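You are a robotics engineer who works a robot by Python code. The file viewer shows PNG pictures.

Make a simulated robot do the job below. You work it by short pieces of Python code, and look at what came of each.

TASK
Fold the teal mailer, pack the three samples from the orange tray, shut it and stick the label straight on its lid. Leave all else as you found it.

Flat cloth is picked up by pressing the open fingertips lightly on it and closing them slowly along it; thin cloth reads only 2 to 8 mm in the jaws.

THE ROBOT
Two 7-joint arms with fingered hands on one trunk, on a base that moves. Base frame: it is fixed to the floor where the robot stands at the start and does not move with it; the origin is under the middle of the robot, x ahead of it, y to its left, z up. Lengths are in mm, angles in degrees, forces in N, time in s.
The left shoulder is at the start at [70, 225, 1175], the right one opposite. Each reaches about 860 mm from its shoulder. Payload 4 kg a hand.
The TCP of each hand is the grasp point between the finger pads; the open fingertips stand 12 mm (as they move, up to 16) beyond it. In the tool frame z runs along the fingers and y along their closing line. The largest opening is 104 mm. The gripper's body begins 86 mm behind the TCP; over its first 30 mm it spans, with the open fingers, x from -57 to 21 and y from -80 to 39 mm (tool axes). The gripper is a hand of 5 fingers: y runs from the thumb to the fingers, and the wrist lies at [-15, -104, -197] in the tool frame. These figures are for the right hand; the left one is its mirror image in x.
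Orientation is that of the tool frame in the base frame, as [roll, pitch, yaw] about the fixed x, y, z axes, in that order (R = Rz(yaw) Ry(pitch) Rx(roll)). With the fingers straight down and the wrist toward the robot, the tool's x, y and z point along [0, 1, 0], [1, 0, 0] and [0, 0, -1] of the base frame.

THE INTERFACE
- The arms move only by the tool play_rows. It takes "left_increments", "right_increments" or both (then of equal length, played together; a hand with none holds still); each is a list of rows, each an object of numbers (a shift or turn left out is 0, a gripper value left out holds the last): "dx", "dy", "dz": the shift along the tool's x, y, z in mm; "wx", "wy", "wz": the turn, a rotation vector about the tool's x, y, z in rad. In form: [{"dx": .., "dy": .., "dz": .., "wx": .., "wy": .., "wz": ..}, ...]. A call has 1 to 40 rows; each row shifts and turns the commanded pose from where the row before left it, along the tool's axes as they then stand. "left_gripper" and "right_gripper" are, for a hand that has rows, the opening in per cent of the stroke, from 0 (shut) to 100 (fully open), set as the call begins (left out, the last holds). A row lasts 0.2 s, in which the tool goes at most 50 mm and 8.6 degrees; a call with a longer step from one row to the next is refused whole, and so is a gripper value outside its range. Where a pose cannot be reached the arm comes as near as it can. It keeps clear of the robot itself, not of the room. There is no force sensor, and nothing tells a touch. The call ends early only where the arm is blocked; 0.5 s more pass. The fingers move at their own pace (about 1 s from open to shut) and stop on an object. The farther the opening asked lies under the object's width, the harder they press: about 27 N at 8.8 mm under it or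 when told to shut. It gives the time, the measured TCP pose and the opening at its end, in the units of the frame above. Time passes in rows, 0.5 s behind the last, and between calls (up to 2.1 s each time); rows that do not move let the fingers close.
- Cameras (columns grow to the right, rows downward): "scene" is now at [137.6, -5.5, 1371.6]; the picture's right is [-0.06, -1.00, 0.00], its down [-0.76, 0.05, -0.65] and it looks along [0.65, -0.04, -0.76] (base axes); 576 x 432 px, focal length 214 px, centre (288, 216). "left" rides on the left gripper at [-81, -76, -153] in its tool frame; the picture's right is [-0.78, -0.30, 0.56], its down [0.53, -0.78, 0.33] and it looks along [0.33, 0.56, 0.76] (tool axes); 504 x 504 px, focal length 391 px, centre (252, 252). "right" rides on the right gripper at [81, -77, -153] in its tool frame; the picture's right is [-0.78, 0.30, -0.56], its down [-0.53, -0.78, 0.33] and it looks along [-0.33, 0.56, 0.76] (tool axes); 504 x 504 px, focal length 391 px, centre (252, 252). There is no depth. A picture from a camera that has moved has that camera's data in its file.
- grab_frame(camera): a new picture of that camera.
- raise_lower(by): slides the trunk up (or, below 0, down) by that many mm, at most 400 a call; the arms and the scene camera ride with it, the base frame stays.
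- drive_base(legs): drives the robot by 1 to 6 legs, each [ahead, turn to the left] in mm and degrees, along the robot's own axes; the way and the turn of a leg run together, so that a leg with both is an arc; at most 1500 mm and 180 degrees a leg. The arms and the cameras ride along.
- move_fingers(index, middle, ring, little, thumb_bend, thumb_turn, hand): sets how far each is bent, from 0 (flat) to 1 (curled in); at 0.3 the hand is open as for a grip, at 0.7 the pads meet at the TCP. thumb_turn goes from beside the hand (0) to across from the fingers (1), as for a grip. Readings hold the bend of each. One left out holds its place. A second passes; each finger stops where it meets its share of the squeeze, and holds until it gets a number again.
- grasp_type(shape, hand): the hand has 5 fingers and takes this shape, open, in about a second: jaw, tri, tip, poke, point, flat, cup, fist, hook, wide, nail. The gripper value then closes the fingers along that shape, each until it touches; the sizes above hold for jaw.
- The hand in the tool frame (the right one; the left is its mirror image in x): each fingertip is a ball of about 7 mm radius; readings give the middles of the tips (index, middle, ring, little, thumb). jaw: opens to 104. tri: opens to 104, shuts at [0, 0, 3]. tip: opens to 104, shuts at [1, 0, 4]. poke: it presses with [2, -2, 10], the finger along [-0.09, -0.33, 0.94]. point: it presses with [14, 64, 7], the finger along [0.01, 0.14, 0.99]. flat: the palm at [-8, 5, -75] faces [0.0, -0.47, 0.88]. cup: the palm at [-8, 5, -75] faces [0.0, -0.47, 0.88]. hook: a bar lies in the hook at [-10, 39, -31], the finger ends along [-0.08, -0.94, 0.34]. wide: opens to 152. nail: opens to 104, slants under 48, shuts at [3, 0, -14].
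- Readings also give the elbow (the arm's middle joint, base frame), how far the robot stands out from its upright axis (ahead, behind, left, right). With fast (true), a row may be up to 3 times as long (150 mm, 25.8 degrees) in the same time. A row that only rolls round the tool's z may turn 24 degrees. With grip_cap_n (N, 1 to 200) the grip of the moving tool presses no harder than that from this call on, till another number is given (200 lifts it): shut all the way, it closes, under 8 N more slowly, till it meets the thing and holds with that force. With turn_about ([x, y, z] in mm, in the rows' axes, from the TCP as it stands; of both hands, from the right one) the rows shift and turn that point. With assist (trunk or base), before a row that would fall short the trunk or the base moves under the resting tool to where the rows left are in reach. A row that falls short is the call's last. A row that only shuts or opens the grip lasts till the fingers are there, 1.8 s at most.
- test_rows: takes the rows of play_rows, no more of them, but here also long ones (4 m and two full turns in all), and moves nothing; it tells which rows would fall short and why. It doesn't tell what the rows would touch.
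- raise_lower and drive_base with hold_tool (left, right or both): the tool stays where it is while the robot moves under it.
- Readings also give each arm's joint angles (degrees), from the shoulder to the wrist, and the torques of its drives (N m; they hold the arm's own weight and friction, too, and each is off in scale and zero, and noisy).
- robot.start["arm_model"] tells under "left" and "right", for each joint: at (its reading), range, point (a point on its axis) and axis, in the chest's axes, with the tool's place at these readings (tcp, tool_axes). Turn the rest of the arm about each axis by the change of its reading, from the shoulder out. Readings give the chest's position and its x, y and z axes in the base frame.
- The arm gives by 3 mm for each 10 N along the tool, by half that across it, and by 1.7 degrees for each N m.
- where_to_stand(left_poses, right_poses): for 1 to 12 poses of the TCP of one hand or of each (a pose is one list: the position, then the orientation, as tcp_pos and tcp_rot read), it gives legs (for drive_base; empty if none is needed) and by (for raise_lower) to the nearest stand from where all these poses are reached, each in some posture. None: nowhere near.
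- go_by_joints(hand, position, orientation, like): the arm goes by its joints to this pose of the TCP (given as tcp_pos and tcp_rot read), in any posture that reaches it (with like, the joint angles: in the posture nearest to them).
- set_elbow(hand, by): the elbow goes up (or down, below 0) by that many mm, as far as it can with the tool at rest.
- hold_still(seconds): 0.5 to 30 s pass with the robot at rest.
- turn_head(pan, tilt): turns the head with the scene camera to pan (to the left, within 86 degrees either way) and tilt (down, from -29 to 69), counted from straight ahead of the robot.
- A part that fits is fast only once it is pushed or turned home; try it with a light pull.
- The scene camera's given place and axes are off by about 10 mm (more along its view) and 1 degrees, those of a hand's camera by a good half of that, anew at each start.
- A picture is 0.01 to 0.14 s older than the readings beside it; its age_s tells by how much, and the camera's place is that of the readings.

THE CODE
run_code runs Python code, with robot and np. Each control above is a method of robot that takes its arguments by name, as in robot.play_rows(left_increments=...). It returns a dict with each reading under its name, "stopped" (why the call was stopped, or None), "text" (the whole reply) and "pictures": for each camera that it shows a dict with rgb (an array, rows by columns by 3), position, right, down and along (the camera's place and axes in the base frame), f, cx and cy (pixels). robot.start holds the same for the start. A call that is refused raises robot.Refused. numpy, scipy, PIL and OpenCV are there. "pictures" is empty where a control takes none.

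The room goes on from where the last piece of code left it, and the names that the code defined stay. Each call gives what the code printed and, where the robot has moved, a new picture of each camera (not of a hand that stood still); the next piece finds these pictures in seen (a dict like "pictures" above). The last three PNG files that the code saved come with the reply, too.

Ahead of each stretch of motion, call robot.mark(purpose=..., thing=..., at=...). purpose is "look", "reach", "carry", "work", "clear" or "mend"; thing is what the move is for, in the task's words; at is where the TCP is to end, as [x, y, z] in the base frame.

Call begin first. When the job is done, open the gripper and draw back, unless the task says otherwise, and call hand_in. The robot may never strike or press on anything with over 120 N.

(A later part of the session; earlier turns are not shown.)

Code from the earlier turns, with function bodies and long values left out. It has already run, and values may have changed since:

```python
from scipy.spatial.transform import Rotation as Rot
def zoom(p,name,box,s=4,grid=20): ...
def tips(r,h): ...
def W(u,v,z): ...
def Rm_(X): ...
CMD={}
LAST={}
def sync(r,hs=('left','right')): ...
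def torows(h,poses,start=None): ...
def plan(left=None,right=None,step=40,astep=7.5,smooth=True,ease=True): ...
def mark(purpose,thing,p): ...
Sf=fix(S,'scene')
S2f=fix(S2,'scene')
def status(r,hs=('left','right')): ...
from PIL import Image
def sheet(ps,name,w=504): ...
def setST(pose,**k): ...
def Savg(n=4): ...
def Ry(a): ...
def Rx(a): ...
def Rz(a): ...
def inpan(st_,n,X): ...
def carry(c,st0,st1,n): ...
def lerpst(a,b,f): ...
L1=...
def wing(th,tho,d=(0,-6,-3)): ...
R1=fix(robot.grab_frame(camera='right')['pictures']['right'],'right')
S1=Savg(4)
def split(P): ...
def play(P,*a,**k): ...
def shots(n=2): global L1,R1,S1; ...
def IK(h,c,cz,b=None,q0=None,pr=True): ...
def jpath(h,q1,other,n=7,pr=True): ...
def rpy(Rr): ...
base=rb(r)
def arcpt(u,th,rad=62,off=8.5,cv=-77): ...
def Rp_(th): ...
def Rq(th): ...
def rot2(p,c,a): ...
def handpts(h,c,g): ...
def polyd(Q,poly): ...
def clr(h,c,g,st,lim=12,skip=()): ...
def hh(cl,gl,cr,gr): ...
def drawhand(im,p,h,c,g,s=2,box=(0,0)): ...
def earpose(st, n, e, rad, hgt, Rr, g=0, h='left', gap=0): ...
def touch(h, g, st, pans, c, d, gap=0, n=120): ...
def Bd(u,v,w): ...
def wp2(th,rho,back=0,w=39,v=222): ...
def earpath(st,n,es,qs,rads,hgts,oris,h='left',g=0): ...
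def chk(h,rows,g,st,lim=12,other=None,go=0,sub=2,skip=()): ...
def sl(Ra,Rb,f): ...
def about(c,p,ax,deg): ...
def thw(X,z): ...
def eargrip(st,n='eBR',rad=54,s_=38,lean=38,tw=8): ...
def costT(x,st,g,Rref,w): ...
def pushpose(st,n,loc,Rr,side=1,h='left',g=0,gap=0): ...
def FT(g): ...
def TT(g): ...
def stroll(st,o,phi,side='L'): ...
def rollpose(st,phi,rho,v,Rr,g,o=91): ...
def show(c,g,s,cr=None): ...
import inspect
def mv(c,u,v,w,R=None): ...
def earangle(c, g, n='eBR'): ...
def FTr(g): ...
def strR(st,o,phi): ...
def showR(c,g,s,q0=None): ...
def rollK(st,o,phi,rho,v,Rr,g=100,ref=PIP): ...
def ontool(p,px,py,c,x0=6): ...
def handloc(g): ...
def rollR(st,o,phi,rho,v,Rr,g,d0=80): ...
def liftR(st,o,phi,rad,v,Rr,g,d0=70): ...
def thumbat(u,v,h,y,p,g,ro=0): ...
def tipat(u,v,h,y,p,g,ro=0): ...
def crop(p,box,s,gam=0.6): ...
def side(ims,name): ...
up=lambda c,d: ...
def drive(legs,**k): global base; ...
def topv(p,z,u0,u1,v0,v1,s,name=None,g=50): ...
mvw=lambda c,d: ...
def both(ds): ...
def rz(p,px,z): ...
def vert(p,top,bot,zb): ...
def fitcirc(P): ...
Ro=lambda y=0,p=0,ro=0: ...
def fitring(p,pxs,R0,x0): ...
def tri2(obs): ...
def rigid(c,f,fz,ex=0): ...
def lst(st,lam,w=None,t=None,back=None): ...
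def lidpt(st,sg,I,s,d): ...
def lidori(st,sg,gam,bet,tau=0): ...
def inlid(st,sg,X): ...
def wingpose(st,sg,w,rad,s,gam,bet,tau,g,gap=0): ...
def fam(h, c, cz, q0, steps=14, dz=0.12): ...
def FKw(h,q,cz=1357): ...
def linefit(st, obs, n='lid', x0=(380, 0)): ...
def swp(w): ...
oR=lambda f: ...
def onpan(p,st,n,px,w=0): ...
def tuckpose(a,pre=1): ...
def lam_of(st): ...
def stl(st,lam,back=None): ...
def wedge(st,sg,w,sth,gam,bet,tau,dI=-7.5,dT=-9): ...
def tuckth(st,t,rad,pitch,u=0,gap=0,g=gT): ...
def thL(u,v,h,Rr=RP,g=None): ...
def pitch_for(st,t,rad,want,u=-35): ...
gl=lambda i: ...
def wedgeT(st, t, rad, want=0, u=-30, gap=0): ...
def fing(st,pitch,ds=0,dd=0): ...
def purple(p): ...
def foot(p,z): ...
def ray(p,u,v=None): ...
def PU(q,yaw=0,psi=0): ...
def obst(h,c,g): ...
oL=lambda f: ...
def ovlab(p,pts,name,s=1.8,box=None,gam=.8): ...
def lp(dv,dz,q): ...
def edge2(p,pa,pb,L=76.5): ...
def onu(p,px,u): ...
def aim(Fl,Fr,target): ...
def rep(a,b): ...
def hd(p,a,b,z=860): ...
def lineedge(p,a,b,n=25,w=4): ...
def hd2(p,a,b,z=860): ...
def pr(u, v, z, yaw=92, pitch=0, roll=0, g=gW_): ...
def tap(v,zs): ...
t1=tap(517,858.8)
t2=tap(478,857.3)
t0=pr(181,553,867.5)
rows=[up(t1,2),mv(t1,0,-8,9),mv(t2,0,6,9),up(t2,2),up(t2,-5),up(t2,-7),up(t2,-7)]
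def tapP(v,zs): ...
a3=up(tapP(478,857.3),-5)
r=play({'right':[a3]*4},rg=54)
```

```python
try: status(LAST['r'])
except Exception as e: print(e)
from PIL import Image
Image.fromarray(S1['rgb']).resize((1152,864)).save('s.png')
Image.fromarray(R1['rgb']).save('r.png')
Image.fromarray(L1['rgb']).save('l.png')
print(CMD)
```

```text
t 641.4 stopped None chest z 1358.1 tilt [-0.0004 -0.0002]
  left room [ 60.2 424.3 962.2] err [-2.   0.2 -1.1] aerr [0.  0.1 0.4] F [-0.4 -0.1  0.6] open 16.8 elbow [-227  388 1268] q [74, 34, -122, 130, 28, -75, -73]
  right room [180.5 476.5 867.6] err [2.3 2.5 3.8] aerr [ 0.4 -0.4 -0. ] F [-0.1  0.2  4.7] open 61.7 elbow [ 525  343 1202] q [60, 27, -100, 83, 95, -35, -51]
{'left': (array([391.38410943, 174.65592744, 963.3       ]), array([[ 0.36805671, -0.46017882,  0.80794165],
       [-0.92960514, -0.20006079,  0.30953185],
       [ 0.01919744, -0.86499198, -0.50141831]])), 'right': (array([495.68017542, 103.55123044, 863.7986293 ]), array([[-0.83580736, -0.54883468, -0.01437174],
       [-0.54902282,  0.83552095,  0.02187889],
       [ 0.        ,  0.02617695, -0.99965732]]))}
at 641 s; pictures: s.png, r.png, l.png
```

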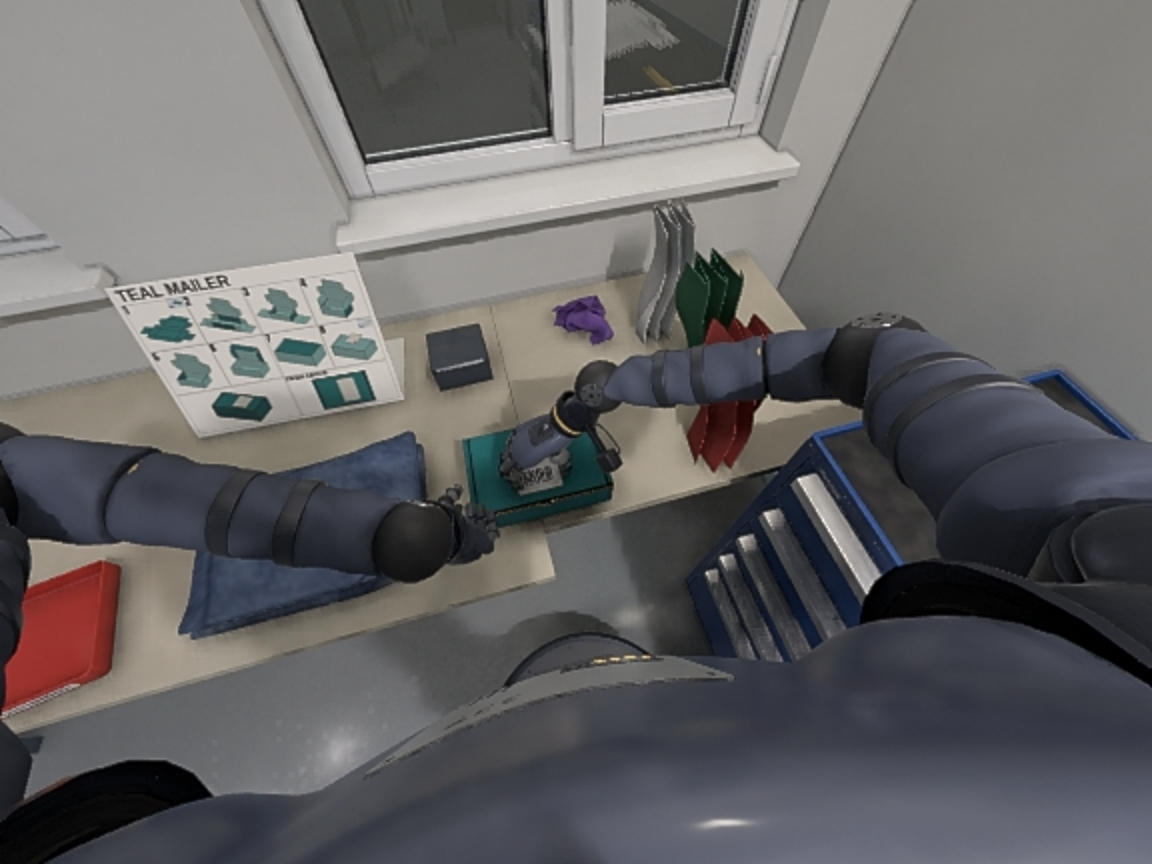

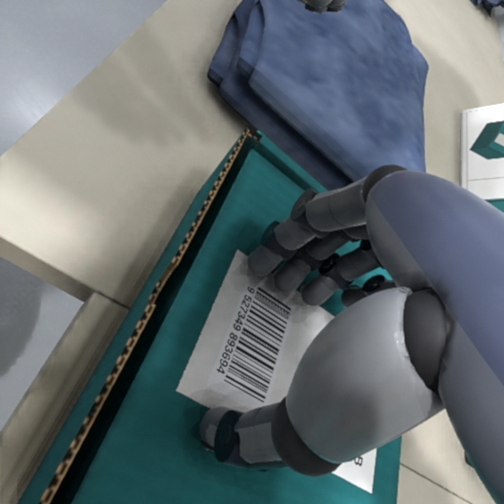

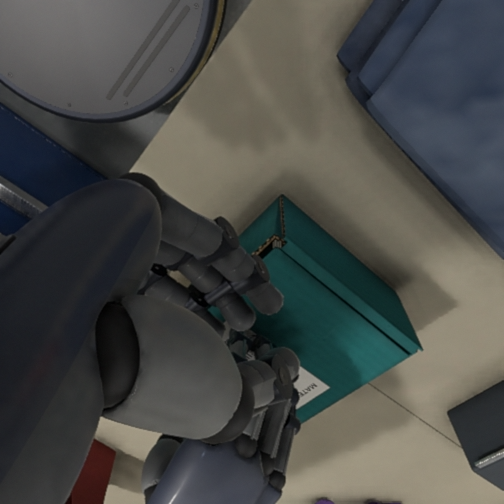

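```python
c0=CMD['right']
for v,zs in ((517,858.8),(553,860)):
    tgt=up(tapP(v,zs),-6)
    mark('work','label',tgt[0])
    c0=CMD['right']
    a=up(c0,13); b=up(tapP(v,zs),7)
    P=plan(right=[a,b],step=16)
    r=play(P,rg=7)
    r=play({'right':[up(tapP(v,zs),0),tgt]})
    r=play({'right':[tgt]*4},rg=50)
shots()
Image.fromarray(R1['rgb']).resize((1008,1008)).save('r.png')
```

```text
t 642.9 stopped None chest z 1357.3 tilt [0.0001 0.    ]
  right room [180.9 512.5 880.3] err [ 2.7 -0.5  3. ] aerr [ 0.3 -0.1  0.1] F [-1.5 -0.1 -0.9] open 9.5 elbow [ 511  353 1202] q [61, 24, -96, 76, 102, -39, -58]
t 643.7 stopped None chest z 1358.2 tilt [-0.0007 -0.0008]
  right room [180.3 512.8 870.4] err [ 2.2 -0.2  6.1] aerr [ 0.4 -0.2 -0. ] F [ 1.2 -0.1  8.8] open 7.3 elbow [ 506  352 1199] q [60, 24, -96, 74, 102, -39, -59]
t 646.4 stopped None chest z 1357.6 tilt [-0.0007 -0.0002]
  right room [179.9 513.3 870.4] err [1.8 0.3 6.1] aerr [ 0.5 -0.6  0.1] F [-0.9  0.7  9.3] open 51.7 elbow [ 504  351 1202] q [60, 23, -96, 74, 101, -39, -58]
t 647.9 stopped None chest z 1357.9 tilt [0.     0.0001]
  right room [180.3 548.9 878.4] err [ 2.1 -0.1 -0.1] aerr [ 0.2 -0.1  0.1] F [-1.8 -0.1 -1.1] open 9.6 elbow [ 488  361 1200] q [60, 20, -92, 66, 106, -44, -65]
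t 648.8 stopped None chest z 1357.8 tilt [-0.001  -0.0007]
  right room [180.  550.9 871. ] err [1.8 1.9 5.5] aerr [ 0.3 -0.2  0.1] F [ 1.6 -1.4 11.4] open 7.7 elbow [ 478  362 1195] q [60, 19, -93, 63, 107, -44, -67]
t 650.5 stopped None chest z 1357.7 tilt [-0.0007 -0.0008]
  right room [180.7 550.6 870. ] err [2.6 1.6 4.5] aerr [ 0.4 -0.7  0.1] F [ 2.4  0.  11.2] open 51.2 elbow [ 480  365 1198] q [60, 19, -93, 63, 107, -44, -66]
at 650 s; pictures: scene, right, r.png
```

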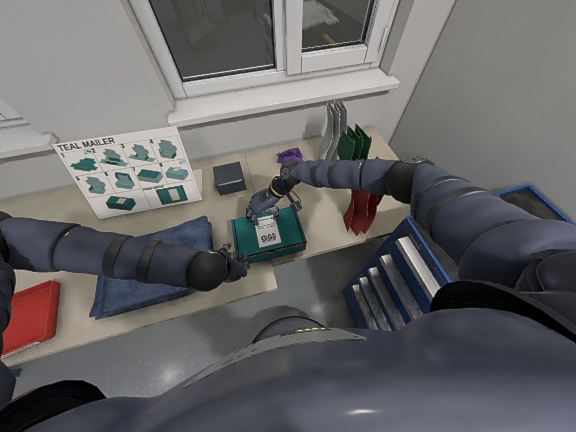

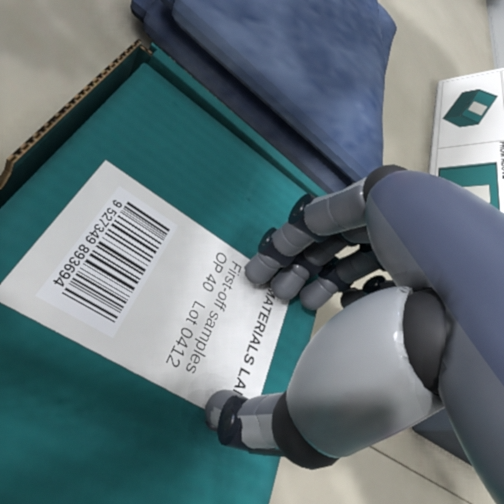

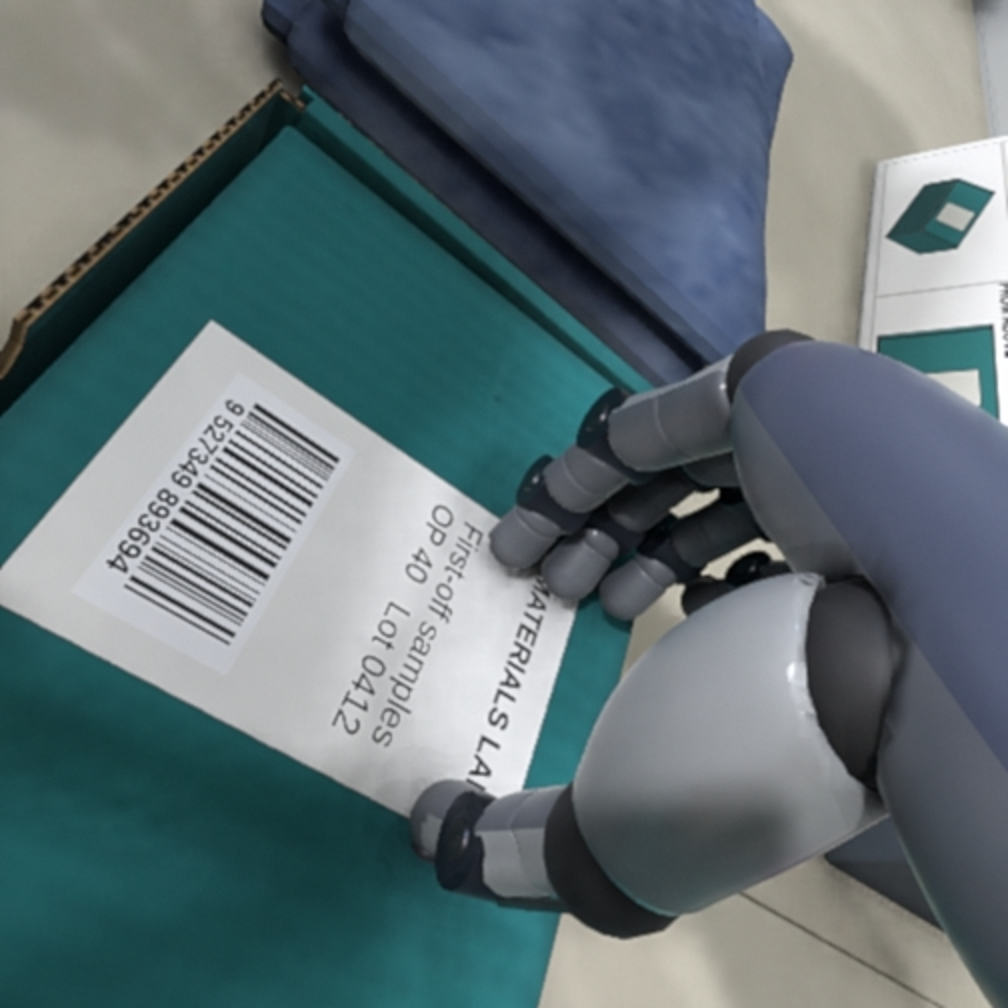

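```python
ims=[]
for n in ('P0','S','Sf','S2f','S4','S6f','ST1','ST2','S1'):
    p=globals()[n]
    try:
        print(n,np.round(Rm_(np.array(p['position']))),p['rgb'].shape,foot(p,800))
        ims.append(topv(p,795,240,500,760,1020,1.5))
    except Exception as e: print(n,'err',e)
Wd=ims[0].width
im=Image.new('RGB',(Wd*3,ims[0].height*3))
for i,a in enumerate(ims): im.paste(a,((i%3)*Wd,(i//3)*a.height))
im.save('c.png')
```

```text
P0 [  78.  113. 1372.] (432, 576, 3) (array([358., 911.]), array([283., 844.]), array([ 419., 1004.]), 460)
S [ 195.  221. 1463.] (432, 576, 3) (array([206., 761.]), array([148., 712.]), array([255., 823.]), 380)
Sf [  71.  111. 1362.] (432, 576, 3) (array([342., 893.]), array([268., 826.]), array([401., 982.]), 460)
S2f [ 258.  159. 1570.] (432, 576, 3) (array([341., 897.]), array([272., 828.]), array([399., 986.]), 445)
S4 [ 262.  164. 1517.] (432, 576, 3) (array([355., 922.]), array([282., 851.]), array([ 414., 1012.]), 479)
S6f [ 257.  158. 1509.] (432, 576, 3) (array([280., 836.]), array([215., 760.]), array([351., 914.]), 566)
ST1 [-789.  169. 1534.] (432, 576, 3) (array([-1389.,   587.]), array([-1485.,   535.]), array([-1286.,   646.]), 1377)
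ST2 [-789.  169. 1533.] (432, 576, 3) (array([-1347.,   582.]), array([-1438.,   533.]), array([-1279.,   657.]), 867)
S1 [ 169.  148. 1533.] (432, 576, 3) (array([375., 919.]), array([313., 865.]), array([428., 964.]), 265)
at 650 s; pictures: c.png
```

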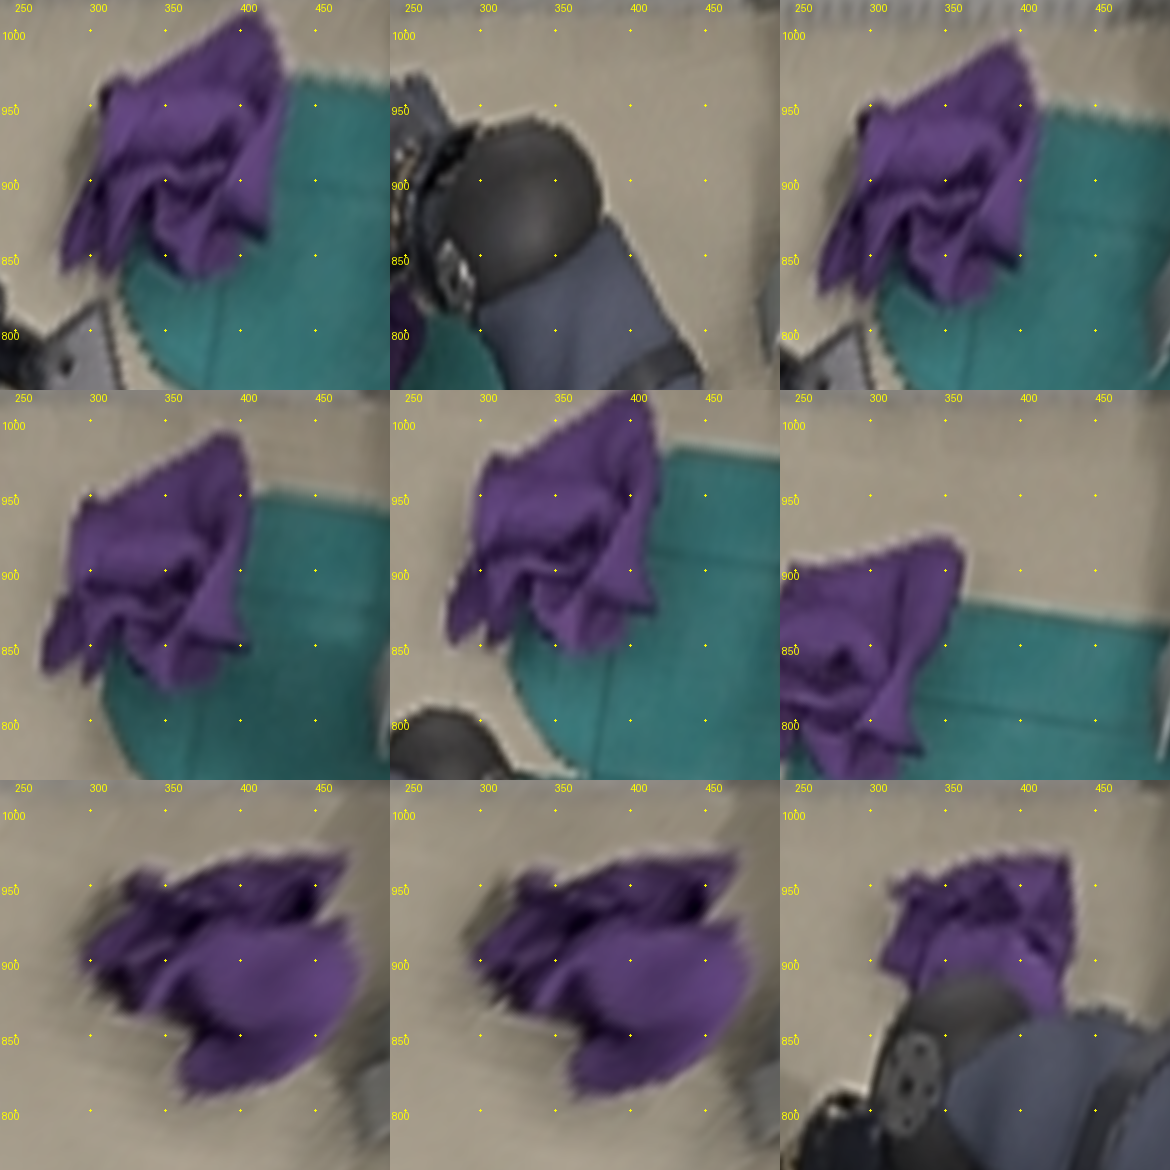

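```python
a=topv(Sf,781,-50,650,700,1050,1.5); b=topv(S2f,781,-50,650,700,1050,1.5); c=topv(S1,781,-50,650,700,1050,1.5)
im=Image.new('RGB',(a.width,a.height*3)); im.paste(a,(0,0)); im.paste(b,(0,a.height)); im.paste(c,(0,2*a.height)); im.save('c.png')
qR=LAST['r']
q0=[60,19,-93,63,107,-44,-66]
for bv,cz in ((33,1357),(103,1357),(103,1280),(103,1220),(103,1157),(130,1357),(130,1280),(163,1357)):
    print('base v',bv,'cz',cz)
    for yw,pt in ((0,45),(0,60),(15,50),(-15,50),(30,45)):
        print('  ',yw,pt,end=' ')
        IK('right',(W(385,868,795),Ro(yw,pt)),cz,b=(base[0],bv,base[2]),q0=[50,10,-50,40,50,-30,-10])
```

```text
base v 33 cz 1357
   0 45 right [48, 1, -37, 7, 43, 21, -8] e 102.4 elbow [ 387  348 1148] wrist [392 589 952]
   0 60 right [46, 1, -42, 7, 46, 31, -6] e 120.7 elbow [ 387  340 1138] wrist [392 572 932]
   15 50 right [48, 4, -51, 7, 30, 25, 14] e 114.2 elbow [ 402  346 1146] wrist [420 585 948]
   -15 50 right [47, -2, -20, 7, 50, 27, -27] e 109.5 elbow [ 372  346 1145] wrist [363 584 946]
   30 45 right [51, 7, -74, 7, 28, 27, 32] e 123.2 elbow [ 414  351 1153] wrist [444 594 962]
base v 103 cz 1357
   0 45 right [44, 2, -45, 7, 48, 27, -5] e 52.7 elbow [ 389  402 1129] wrist [395 627 915]
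   0 60 right [41, 2, -49, 7, 51, 40, -5] e 76.2 elbow [ 388  391 1118] wrist [394 606 894]
   15 50 right [44, 6, -57, 7, 34, 33, 15] e 67.3 elbow [ 407  399 1128] wrist [432 622 913]
   -15 50 right [42, -2, -32, 7, 59, 34, -24] e 61.8 elbow [ 369  398 1126] wrist [356 620 909]
   30 45 right [47, 9, -78, 7, 31, 34, 32] e 76.6 elbow [ 423  406 1138] wrist [462 635 931]
base v 103 cz 1280
   0 45 right [47, 2, -49, 8, 50, 29, -3] e 5.3 elbow [ 392  414 1066] wrist [399 652 866]
   0 60 right [44, 2, -48, 7, 49, 43, -3] e 30.5 elbow [ 390  402 1053] wrist [397 628 839]
   15 50 right [48, 7, -64, 7, 37, 36, 21] e 22.5 elbow [ 415  412 1066] wrist [446 647 865]
   -15 50 right [46, -3, -35, 7, 64, 38, -27] e 15.6 elbow [ 364  411 1062] wrist [347 644 858]
   30 45 right [52, 10, -81, 7, 27, 39, 41] e 35.6 elbow [ 434  420 1079] wrist [482 662 891]
base v 103 cz 1220
   0 45 right [34, 6, -16, 43, 47, 8, -32] e 0.0 elbow [417 360 958] wrist [400 655 861]
   0 60 right [43, 6, -45, 19, 50, 41, -8] e 0.1 elbow [414 395 988] wrist [400 645 803]
   15 50 right [47, 17, -62, 28, 41, 28, 15] e 0.0 elbow [ 471  398 1006] wrist [456 661 842]
   -15 50 right [49, 12, -79, 36, -55, -47, 131] e 0.1 elbow [ 440  410 1009] wrist [343 653 842]
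   30 45 right [52, 8, 13, 8, 103, -45, -124] e 7.5 elbow [ 442  431 1036] wrist [499 684 866]
base v 103 cz 1157
   0 45 right [30, 0, 0, 60, 15, -8, -16] e 0.0 elbow [388 345 882] wrist [400 655 861]
   0 60 right [33, 11, -27, 49, 50, 23, -26] e 0.0 elbow [444 351 893] wrist [400 645 803]
   15 50 right [43, 25, -52, 51, 48, 13, 1] e 0.0 elbow [517 373 941] wrist [456 661 842]
   -15 50 right [43, 17, -58, 56, -55, -44, 107] e 0.1 elbow [473 386 931] wrist [343 653 842]
   30 45 right [42, 10, 0, 38, 96, -40, -95] e 0.1 elbow [448 393 930] wrist [505 691 861]
base v 130 cz 1357
   0 45 right [42, 2, -48, 7, 50, 31, -4] e 35.1 elbow [ 389  420 1121] wrist [396 638 899]
   0 60 right [39, 2, -49, 7, 50, 43, -4] e 60.8 elbow [ 389  409 1110] wrist [395 616 878]
   15 50 right [42, 6, -60, 7, 37, 36, 15] e 50.8 elbow [ 410  418 1120] wrist [437 633 898]
   -15 50 right [41, -2, -35, 7, 60, 38, -23] e 45.1 elbow [ 367  417 1118] wrist [353 631 893]
   30 45 right [46, 9, -76, 7, 29, 38, 33] e 60.0 elbow [ 427  426 1131] wrist [470 649 919]
base v 130 cz 1280
   0 45 right [36, 9, -35, 32, 53, 22, -21] e 0.0 elbow [ 430  391 1023] wrist [400 655 861]
   0 60 right [42, 2, -49, 7, 49, 48, -2] e 14.8 elbow [ 391  420 1043] wrist [399 637 821]
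   15 50 right [46, 8, -65, 8, 37, 41, 21] e 5.7 elbow [ 420  430 1057] wrist [453 658 848]
   -15 50 right [40, -1, -32, 16, 64, 40, -32] e 0.2 elbow [ 374  414 1038] wrist [343 653 842]
   30 45 right [47, 7, 16, 7, 105, -45, -132] e 18.8 elbow [ 438  440 1072] wrist [492 676 877]
base v 163 cz 1357
   0 45 right [39, 3, -51, 7, 51, 36, -3] e 15.0 elbow [ 391  442 1110] wrist [398 648 878]
   0 60 right [37, 2, -47, 7, 47, 48, -3] e 43.4 elbow [ 389  430 1100] wrist [396 626 859]
   15 50 right [40, 7, -63, 7, 40, 41, 16] e 32.0 elbow [ 414  440 1110] wrist [443 645 879]
   -15 50 right [38, -2, -37, 7, 61, 43, -22] e 26.1 elbow [ 365  438 1107] wrist [349 642 873]
   30 45 right [43, 10, -73, 7, 26, 42, 33] e 41.0 elbow [ 433  450 1123] wrist [480 664 902]
at 650 s; pictures: c.png
```

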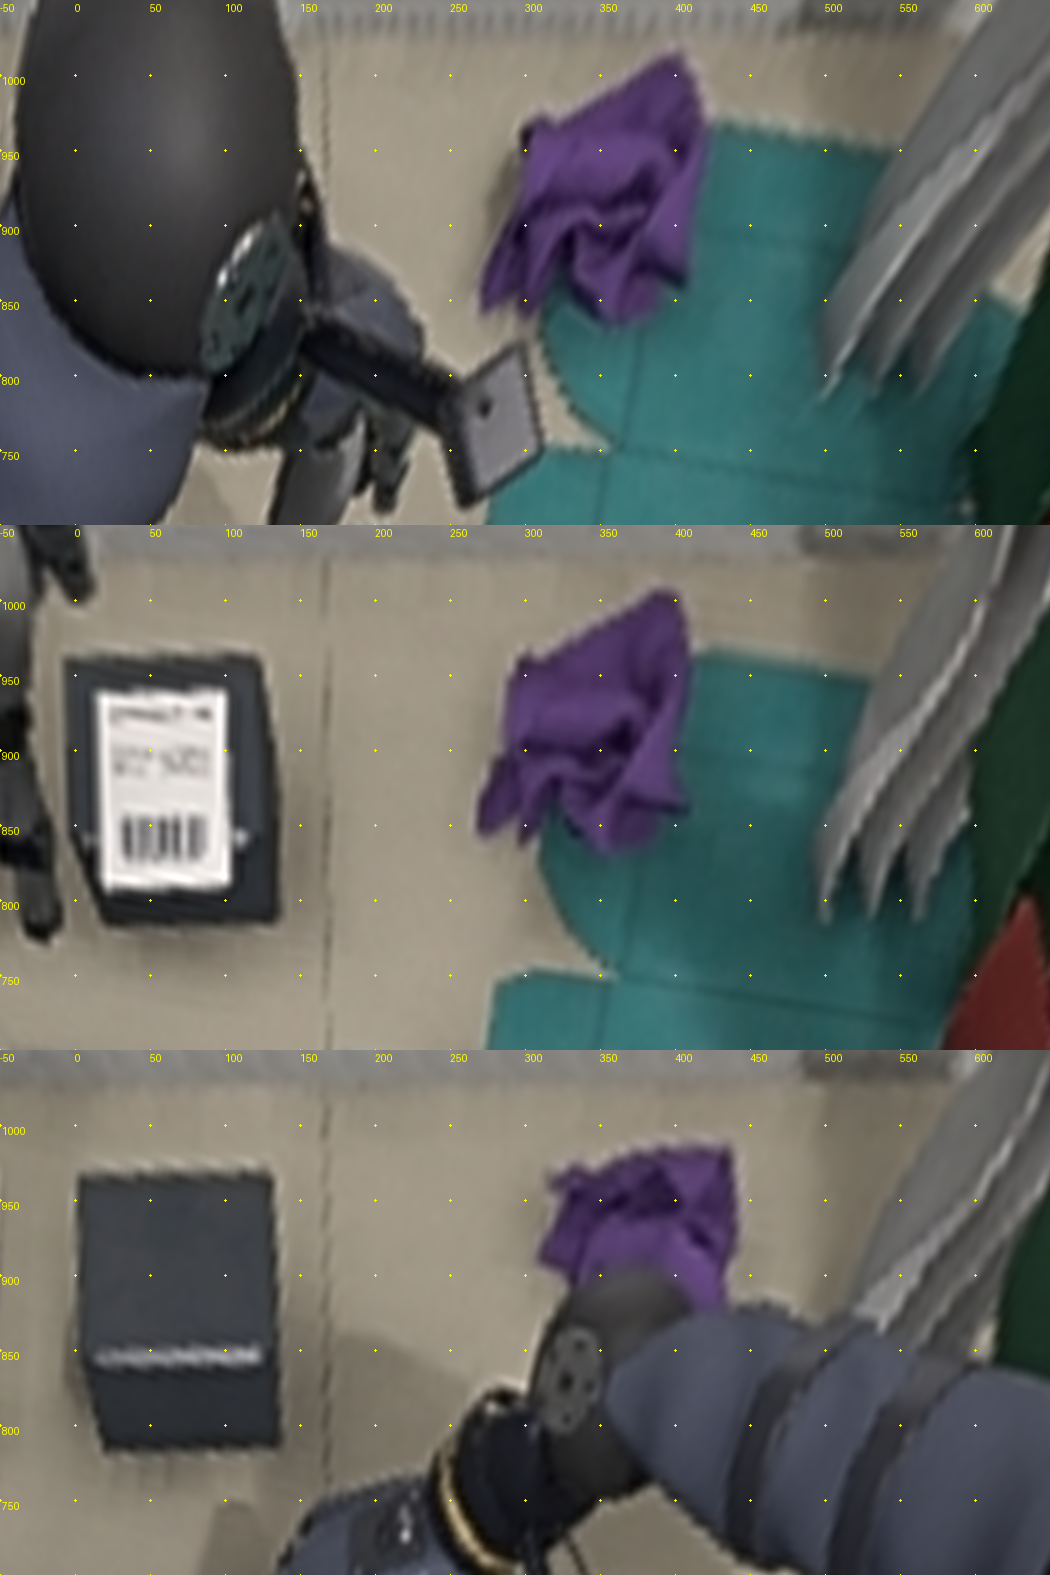

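```python
print({k:(np.round(v).tolist() if not isinstance(v,(str,dict)) else '') for k,v in robot.start.items() if 'joint' in k})
print([ (j['range']) for j in robot.start['arm_model']['left']['joints']] if 'joints' in robot.start['arm_model']['left'] else robot.start['arm_model']['left'].keys())
for pt in (25,30,35,40,45):
    for g in (0,20,40):
        c=(W(375,885,797),Ro(0,pt))
        X,rr,nm=handpts('right',c,g); z=X[:,2]-rr; o=np.argsort(z)[:4]
        print(pt,g,[(nm[i],int(z[i]),np.round(Rm_(X[i])[:2]).astype(int).tolist()) for i in o])
for cz in (1217,1190,1157):
    for pt in (30,35,40):
        print(cz,pt,end=' ');IK('right',(W(378,885,795),Ro(0,pt)),cz,b=(base[0]+3,103,base[2]),q0=[40,10,-30,40,50,0,-20])
```

```text
{'left_joint angles': [26.0, 9.0, -15.0, 125.0, 6.0, -112.0, 19.0], 'left_joint torques': [14.0, 0.0, 1.0, 2.0, -0.0, 1.0, -0.0], 'right_joint angles': [5.0, 29.0, -1.0, 136.0, 25.0, -100.0, 21.0], 'right_joint torques': [8.0, 4.0, 3.0, 4.0, -0.0, 1.0, 0.0]}
dict_keys(['at', 'range', 'point', 'axis', 'slides', 'tcp', 'tool_axes'])
25 0 [('thT', 783, [375, 879]), ('th2', 787, [375, 873]), ('idxT', 789, [369, 893]), ('midT', 789, [386, 893])]
25 20 [('thT', 779, [375, 870]), ('th2', 783, [375, 864]), ('th2', 788, [375, 859]), ('idxT', 792, [369, 903])]
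25 40 [('thT', 774, [375, 860]), ('th2', 779, [375, 856]), ('th2', 785, [375, 851]), ('th2', 790, [375, 846])]
30 0 [('thT', 782, [375, 880]), ('th2', 786, [375, 873]), ('idxT', 790, [369, 893]), ('midT', 790, [386, 893])]
30 20 [('thT', 777, [375, 871]), ('th2', 782, [375, 865]), ('th2', 786, [375, 859]), ('th2', 790, [375, 853])]
30 40 [('thT', 772, [375, 862]), ('th2', 777, [375, 856]), ('th2', 782, [375, 851]), ('th2', 787, [375, 846])]
35 0 [('thT', 782, [375, 880]), ('th2', 785, [375, 873]), ('th2', 789, [375, 866]), ('idxT', 790, [369, 893])]
35 20 [('thT', 776, [375, 872]), ('th2', 780, [375, 865]), ('th2', 784, [375, 859]), ('th2', 788, [375, 853])]
35 40 [('thT', 770, [375, 863]), ('th2', 774, [375, 858]), ('th2', 779, [375, 852]), ('th2', 783, [375, 846])]
40 0 [('thT', 782, [375, 881]), ('th2', 784, [375, 873]), ('th2', 787, [375, 866]), ('th2', 790, [375, 859])]
40 20 [('thT', 775, [375, 873]), ('th2', 778, [375, 866]), ('th2', 781, [375, 859]), ('th2', 785, [375, 853])]
40 40 [('thT', 768, [375, 865]), ('th2', 772, [375, 859]), ('th2', 776, [375, 853]), ('th2', 780, [375, 847])]
45 0 [('thT', 781, [375, 881]), ('th2', 783, [375, 874]), ('th2', 785, [375, 866]), ('th2', 787, [375, 858])]
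45 20 [('thT', 774, [375, 874]), ('th2', 777, [375, 867]), ('th2', 779, [375, 860]), ('th2', 782, [375, 853])]
45 40 [('thT', 767, [375, 867]), ('th2', 770, [375, 860]), ('th2', 773, [375, 854]), ('th2', 777, [375, 848])]
1217 30 right [41, -1, -3, 41, 3, -14, -2] e 0.0 elbow [391 392 980] wrist [393 696 914]
1217 35 right [39, -3, 3, 41, 14, -8, -19] e 0.0 elbow [381 386 973] wrist [393 686 897]
1217 40 right [38, 0, -4, 39, 37, 0, -34] e 0.0 elbow [393 381 969] wrist [393 678 879]
1190 30 right [40, 2, -7, 48, 1, -20, 5] e 0.0 elbow [401 387 948] wrist [393 696 914]
1190 35 right [37, -2, 0, 48, 5, -14, -7] e 0.0 elbow [384 379 940] wrist [393 686 897]
1190 40 right [36, -3, 2, 47, 19, -7, -23] e 0.0 elbow [380 373 935] wrist [393 678 879]
1157 30 right [39, 4, -11, 55, 1, -27, 10] e 0.0 elbow [413 386 915] wrist [393 696 914]
1157 35 right [37, 0, -4, 55, 1, -20, 1] e 0.0 elbow [395 376 905] wrist [393 686 897]
1157 40 right [35, -2, 2, 55, 8, -13, -11] e 0.0 elbow [380 369 899] wrist [393 678 879]
at 650 s; pictures: none, as the robot has not moved
```

```python
print(robot.start['arm_model']['left']['range'])
cL=CMD['left']; cR=CMD['right']
qL=[74,34,-122,130,28,-75,-73]
for d,f in (((-120,-20,110),0),((-140,0,110),0),((-160,0,110),0.3),((-160,20,120),0.6),((-150,30,110),1.0)):
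    c=(cL[0]+W(*d),sl(cL[1],Ro(-20,70),f)); print(d,f,end=' '); q=IK('left',c,1357,q0=qL)
    X,rr,nm=handpts('left',c,100); print('   lowest',int((X[:,2]-rr).min()), obst('left',(c[0]+W(3,70,-140),c[1]),100))
print(np.degrees(Rot.from_matrix(Ro(-20,70)@cL[1].T).magnitude()))
hov=(W(375,808,1005),Ro(0,35))
w=[up(cR,35),(W(240,640,970),sl(cR[1],hov[1],0.4)),hov]
P=plan(right=w)
q=[60,19,-93,63,107,-44,-66]
for c in P['right']:
    print(np.round(Rm_(c[0])),obst('right',c,30),end=' '); q=IK('right',c,1357,q0=q)
print(robot.test_rows(right_increments=torows('right',P['right']))['text'])
```

```text
[[-66.0, 170.0], [-23.0, 147.0], [-147.0, 147.0], [2.0, 144.0], [-164.0, 164.0], [-115.0, 115.0], [-172.0, 172.0]]
(-120, -20, 110) 0 left [97, 67, -123, 144, 52, -65, -103] e 33.5 elbow [-359  270 1363] wrist [ -71  330 1263]
   lowest 1013 {}
(-140, 0, 110) 0 left [89, 75, -115, 144, 50, -65, -110] e 17.6 elbow [-376  233 1347] wrist [ -93  328 1263]
   lowest 1013 {}
(-160, 0, 110) 0.3 left [77, 97, -107, 135, 99, -27, -135] e 0.1 elbow [-399  104 1357] wrist [-214  322 1235]
   lowest 1032 {}
(-160, 20, 120) 0.6 left [60, 95, -107, 122, 31, 34, -33] e 0.0 elbow [-399  119 1356] wrist [-264  311 1152]
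   lowest 1034 {}
(-150, 30, 110) 1.0 left [30, 75, -98, 119, 82, 77, -37] e 0.0 elbow [-380  177 1266] wrist [-178  251 1043]
   lowest 990 {}
175.11421237317447
[179. 550. 882.] {'box': (8, 'idxT')} right [58, 20, -87, 66, 101, -47, -64] e 0.0 elbow [ 487  356 1188] wrist [ 288  567 1076]
[185. 559. 907.] {} right [57, 23, -83, 71, 96, -47, -57] e 0.0 elbow [ 504  350 1190] wrist [ 299  565 1100]
[197. 576. 921.] {} right [55, 26, -79, 74, 91, -44, -51] e 0.0 elbow [ 520  340 1187] wrist [ 317  561 1109]
[209. 594. 935.] {} right [54, 29, -76, 77, 87, -40, -45] e 0.0 elbow [ 533  331 1186] wrist [ 332  558 1118]
[220. 611. 948.] {} right [53, 31, -73, 79, 81, -37, -37] e 0.0 elbow [ 544  323 1185] wrist [ 345  554 1125]
[232. 629. 961.] {} right [52, 32, -71, 81, 74, -34, -28] e 0.0 elbow [ 552  316 1183] wrist [ 355  551 1131]
[247. 648. 971.] {} right [50, 33, -67, 82, 66, -31, -19] e 0.0 elbow [ 555  309 1177] wrist [ 365  550 1134]
[263. 669. 976.] {} right [47, 33, -63, 81, 58, -29, -12] e 0.0 elbow [ 555  302 1168] wrist [ 375  552 1131]
[281. 691. 981.] {} right [44, 32, -58, 80, 49, -28, -4] e 0.0 elbow [ 549  295 1157] wrist [ 383  556 1127]
[298. 712. 985.] {} right [41, 29, -52, 78, 40, -28, 2] e 0.0 elbow [ 539  290 1144] wrist [ 388  561 1123]
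[315. 734. 990.] {} right [39, 26, -45, 75, 31, -27, 8] e 0.0 elbow [ 523  287 1130] wrist [ 391  568 1119]
[333. 755. 994.] {} right [37, 22, -39, 72, 21, -27, 14] e 0.0 elbow [ 503  287 1119] wrist [ 393  577 1115]
[350. 777. 998.] {} right [36, 18, -32, 68, 11, -26, 19] e 0.0 elbow [ 480  291 1112] wrist [ 393  589 1111]
[ 367.  798. 1003.] {} right [37, 13, -26, 63, 0, -24, 26] e 0.0 elbow [ 456  298 1109] wrist [ 391  602 1108]
[ 375.  808. 1005.] {} right [38, 11, -24, 60, -6, -24, 31] e 0.0 elbow [ 446  304 1111] wrist [ 390  609 1107]
every row is in reach
right fingertips at the last pose, as now bent (base frame): [[904.0, 136.0, 1020.0], [913.0, 121.0, 1020.0], [921.0, 107.0, 1025.0], [926.0, 92.0, 1036.0], [860.0, 100.0, 982.0]]
at 650 s; pictures: scene
```

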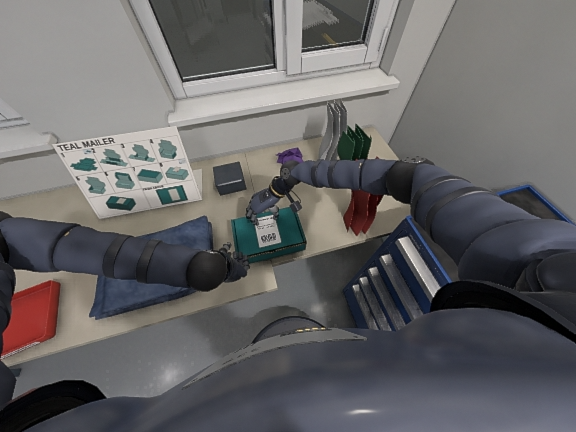

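```python
for qe in ([50,30,-70,115,20,-55,-50],[60,30,-80,120,25,-55,-60],[60,35,-85,125,25,-50,-60],[65,35,-90,120,25,-55,-65],[55,25,-60,120,20,-60,-50],[70,35,-95,120,25,-60,-70],[80,40,-105,115,28,-70,-73]):
    c=FKw('left',qe); X,rr,nm=handpts('left',c,100)
    print(qe,np.round(Rm_(c[0])),'turn',round(np.degrees(Rot.from_matrix(c[1]@cL[1].T).magnitude())),'lowest',int((X[:,2]-rr).min()),'z',np.round(Rm_(c[1][:,2]),2),obst('left',(c[0]+W(3,70,-140),c[1]),100))
```

```text
[50, 30, -70, 115, 20, -55, -50] [ 185.  589. 1099.] turn 70 lowest 1063 z [ 0.03  0.93 -0.37] {}
[60, 30, -80, 120, 25, -55, -60] [ 219.  550. 1122.] turn 55 lowest 1077 z [ 0.23  0.94 -0.27] {}
[60, 35, -85, 125, 25, -50, -60] [ 208.  512. 1101.] turn 53 lowest 1056 z [ 0.31  0.9  -0.3 ] {}
[65, 35, -90, 120, 25, -55, -65] [ 173.  554. 1080.] turn 43 lowest 1026 z [ 0.21  0.94 -0.27] {'box': (26, 'idxT')}
[55, 25, -60, 120, 20, -60, -50] [ 209.  601. 1236.] turn 79 lowest 1183 z [ 0.07  0.98 -0.21] {}
[70, 35, -95, 120, 25, -60, -70] [ 151.  565. 1081.] turn 34 lowest 1020 z [ 0.19  0.96 -0.23] {'box': (25, 'idx2')}
[80, 40, -105, 115, 28, -70, -73] [  24.  622. 1076.] turn 29 lowest 1010 z [-0.09  0.98 -0.18] {}
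at 650 s; pictures: none, as the robot has not moved
```

```python
from scipy.optimize import minimize
qL=np.array([74,34,-122,130,28,-75,-73.])
qN=np.array([26,20,-30,115,6,-70,0.])
def cost(q):
    c=FKw('left',q); p=Rm_(c[0])
    return np.sum((q-qL)**2)/3000+np.sum((q-qN)**2)/3000+np.sum((p-[-60,490,1100])**2)/400+max(0,q[3]-132)**2
res=minimize(cost,(qL+qN)/2,method='Powell'); qe=res.x; print(qe.round())
cE=FKw('left',qe); print(np.round(Rm_(cE[0])),np.degrees(Rot.from_matrix(cE[1]@cL[1].T).magnitude()))
P=plan(left=[cE],right=w)
q=qL
for c,c2 in zip(P['left'],P['right']):
    print(np.round(Rm_(c[0])),obst('left',c,100),hh(c,100,c2,30),end=' '); q=IK('left',c,1357,q0=q)
print(obst('left',(cE[0]+W(3,70,-140),cE[1]),100))
print(robot.test_rows(left_increments=torows('left',P['left']),right_increments=torows('right',P['right']))['text'])
```

```text
[  57.   44.  -75.  132.   29. -109.  -33.]
[ -59.  494. 1097.] 79.70054363264335
[ 58. 426. 968.] {} (116, 'thT', 'idx0') left [64, 38, -111, 131, 26, -80, -79] e 0.0 elbow [-245  363 1234] wrist [  50  306 1156]
[ 50. 431. 977.] {} (128, 'thT', 'idx0') left [59, 40, -105, 132, 24, -83, -79] e 0.0 elbow [-255  347 1218] wrist [  48  306 1163]
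[ 41. 436. 987.] {} (155, 'thT', 'idx0') left [57, 41, -101, 133, 23, -86, -76] e 0.0 elbow [-260  339 1212] wrist [  46  308 1170]
[ 32. 441. 997.] {} (184, 'thT', 'idx0') left [56, 42, -99, 134, 23, -88, -72] e 0.0 elbow [-263  337 1211] wrist [  44  310 1177]
[  23.  446. 1006.] {} (191, 'palm', 'cam') left [57, 42, -98, 134, 23, -90, -67] e 0.0 elbow [-265  337 1215] wrist [  43  312 1184]
[  15.  451. 1016.] {} (193, 'palm', 'cam') left [59, 42, -98, 135, 23, -91, -61] e 0.0 elbow [-266  341 1222] wrist [  42  316 1192]
[   6.  456. 1025.] {} (196, 'lit0', 'cam') left [61, 43, -98, 135, 25, -92, -55] e 0.0 elbow [-266  346 1232] wrist [  42  320 1199]
[  -3.  461. 1035.] {} (201, 'lit0', 'cam') left [65, 43, -100, 135, 26, -93, -49] e 0.0 elbow [-266  353 1245] wrist [  41  325 1207]
[ -12.  466. 1045.] {} (208, 'lit0', 'cam') left [69, 43, -102, 135, 28, -94, -43] e 0.0 elbow [-266  360 1260] wrist [  40  331 1215]
[ -20.  471. 1054.] {} (216, 'lit0', 'cam') left [73, 42, -104, 135, 31, -94, -36] e 0.0 elbow [-265  366 1277] wrist [  40  338 1224]
[ -29.  476. 1064.] {} (226, 'lit0', 'cam') left [77, 42, -106, 135, 33, -95, -30] e 0.0 elbow [-265  371 1294] wrist [  39  345 1232]
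[ -38.  481. 1074.] {} (237, 'lit0', 'cam') left [81, 42, -107, 134, 36, -95, -24] e 0.0 elbow [-264  375 1311] wrist [  37  354 1241]
[ -47.  486. 1083.] {} (251, 'lit0', 'cam') left [85, 42, -109, 133, 39, -94, -19] e 0.0 elbow [-265  377 1328] wrist [  36  362 1250]
[ -55.  491. 1093.] {} (268, 'lit0', 'cam') left [88, 42, -110, 132, 42, -94, -14] e 0.0 elbow [-265  378 1343] wrist [  34  372 1260]
[ -59.  494. 1097.] {} (276, 'lit0', 'cam') left [91, 42, -111, 132, 44, -94, -12] e 0.0 elbow [-265  379 1352] wrist [  33  377 1264]
{}
every row is in reach
left fingertips at the last pose, as now bent (base frame): [[385.0, 313.0, 1080.0], [400.0, 314.0, 1088.0], [415.0, 313.0, 1097.0], [428.0, 303.0, 1106.0], [376.0, 324.0, 1108.0]]
right fingertips at the last pose, as now bent (base frame): [[904.0, 136.0, 1020.0], [913.0, 121.0, 1020.0], [921.0, 107.0, 1025.0], [926.0, 92.0, 1036.0], [860.0, 100.0, 982.0]]
at 650 s; pictures: scene
```

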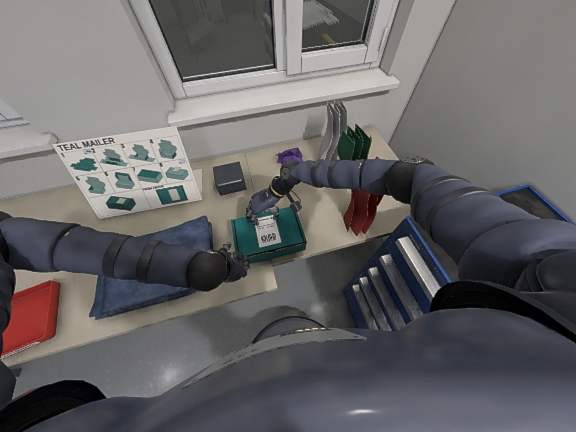

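```python
cE2=(W(-50,520,1090),sl(cL[1],cE[1],0.4))
q=IK('left',cE2,1357,q0=qL); print(obst('left',(cE2[0]+W(3,70,-140),cE2[1]),100))
P=plan(left=[cE2],right=w)
t=robot.test_rows(left_increments=torows('left',P['left']),right_increments=torows('right',P['right']))['text']; print(t[:200])
assert 'short' not in t
mark('clear','label',hov[0])
r=play(P,lg=100)
shots()
Image.fromarray(S1['rgb']).resize((1152,864)).save('s.png')
topv(S1,859,20,340,390,640,3,'t.png')
print(foot(S1,800))
```

```text
left [82, 56, -102, 133, 43, -78, -70] e 0.0 elbow [-320  325 1326] wrist [ -21  384 1266]
{}
every row is in reach
left fingertips at the last pose, as now bent (base frame): [[407.0, 322.0, 1073.0], [419.0, 311.0, 1076.0], [431.0, 298.0, 1081.0], [434.0, 281.0, 1086.0], [414.0, 331.0, 1102.0
t 654.0 stopped None chest z 1354.6 tilt [ 0.0001 -0.0002]
  left room [ -52.3  519.1 1088.3] err [-2.3 -0.9 -1.7] aerr [-0.5 -0.2  0.3] F [-0.  -0.1 -0.3] open 101.9 elbow [-319  329 1347] q [89, 55, -110, 133, 44, -74, -68]
  right room [ 375.   808.1 1005.2] err [-0.   0.1  0.2] aerr [0.2 0.1 0.2] F [-1.1  2.8 -1.8] open 50.9 elbow [ 466  310 1122] q [40, 15, -33, 60, -9, -24, 42]
(array([382., 892.]), array([316., 814.]), array([430., 957.]), 374)
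at 654 s; pictures: scene, right, left, s.png, t.png
```

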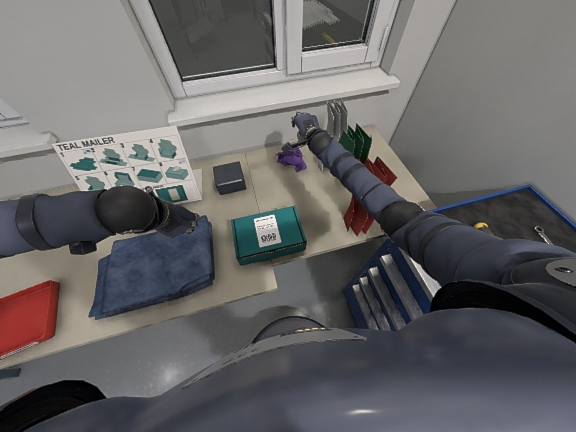

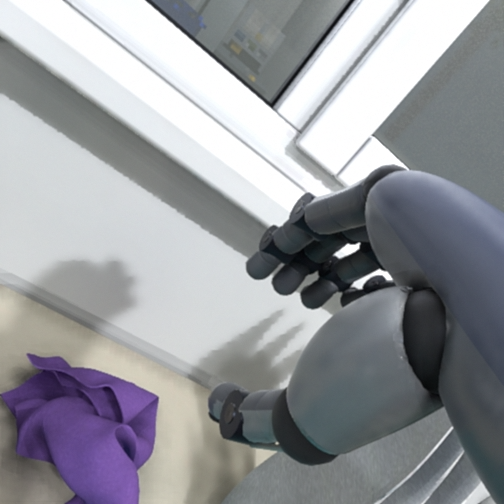

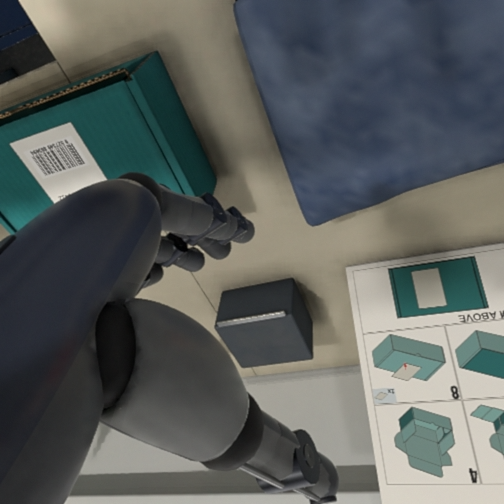

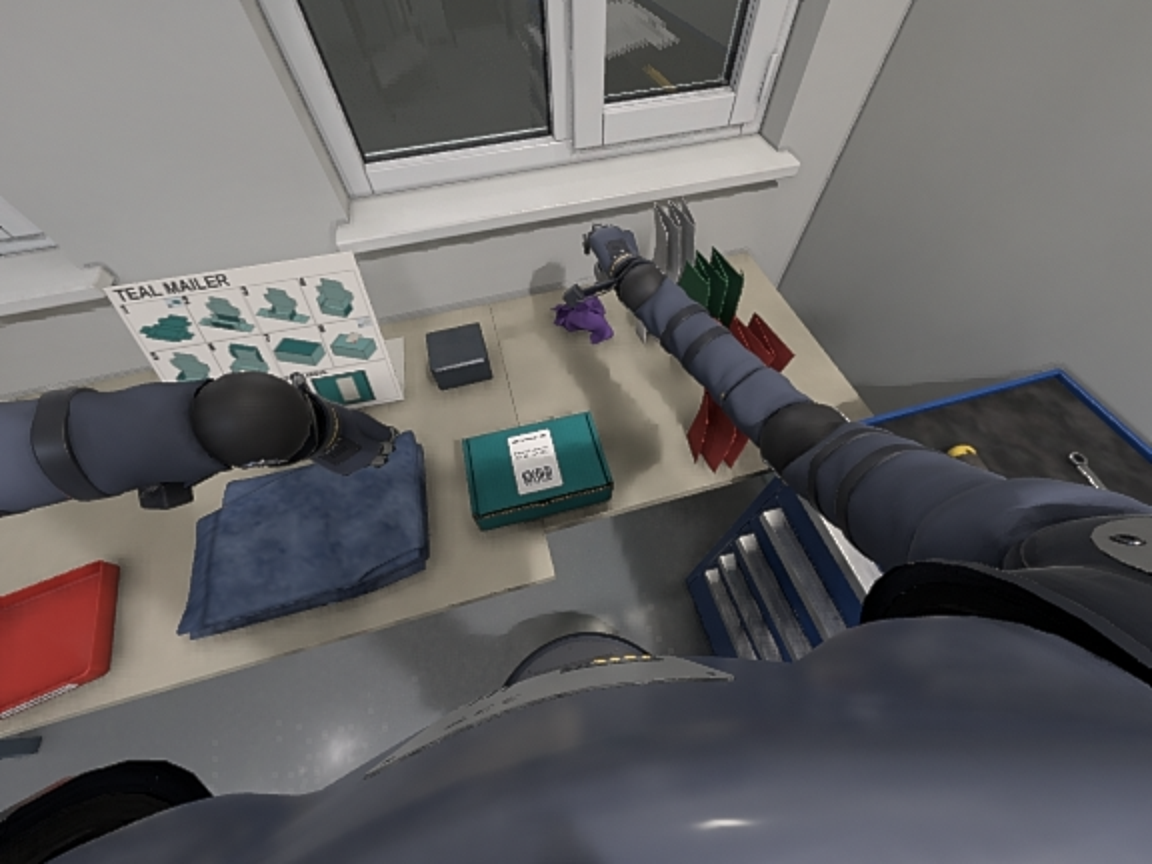

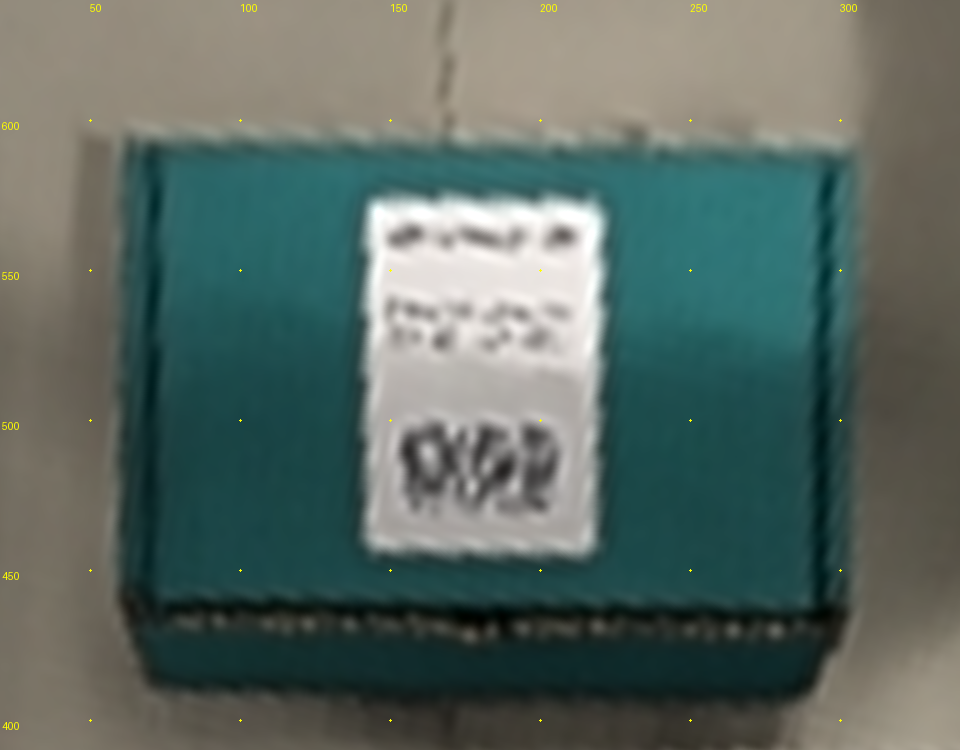

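```python
mark('mend','purple cloth',W(378,878,865))
r=robot.set_elbow(hand='right',by=-22); sync(r); status(r)
```

```text
t 655.1 stopped None chest z 1357.3 tilt [0.0002 0.    ]
  left room [ -52.6  519.6 1088.1] err [0. 0. 0.] aerr [0. 0. 0.] F [-0.1  1.  -1.4] open 101.9 elbow [-319  329 1347] q [89, 55, -110, 133, 44, -74, -67]
  right room [ 373.5  809.2 1006.6] err [0. 0. 0.] aerr [0. 0. 0.] F [-1.   0.6 -0.6] open 50.9 elbow [ 430  304 1106] q [37, 8, -17, 59, -3, -23, 20]
at 655 s; pictures: scene
```

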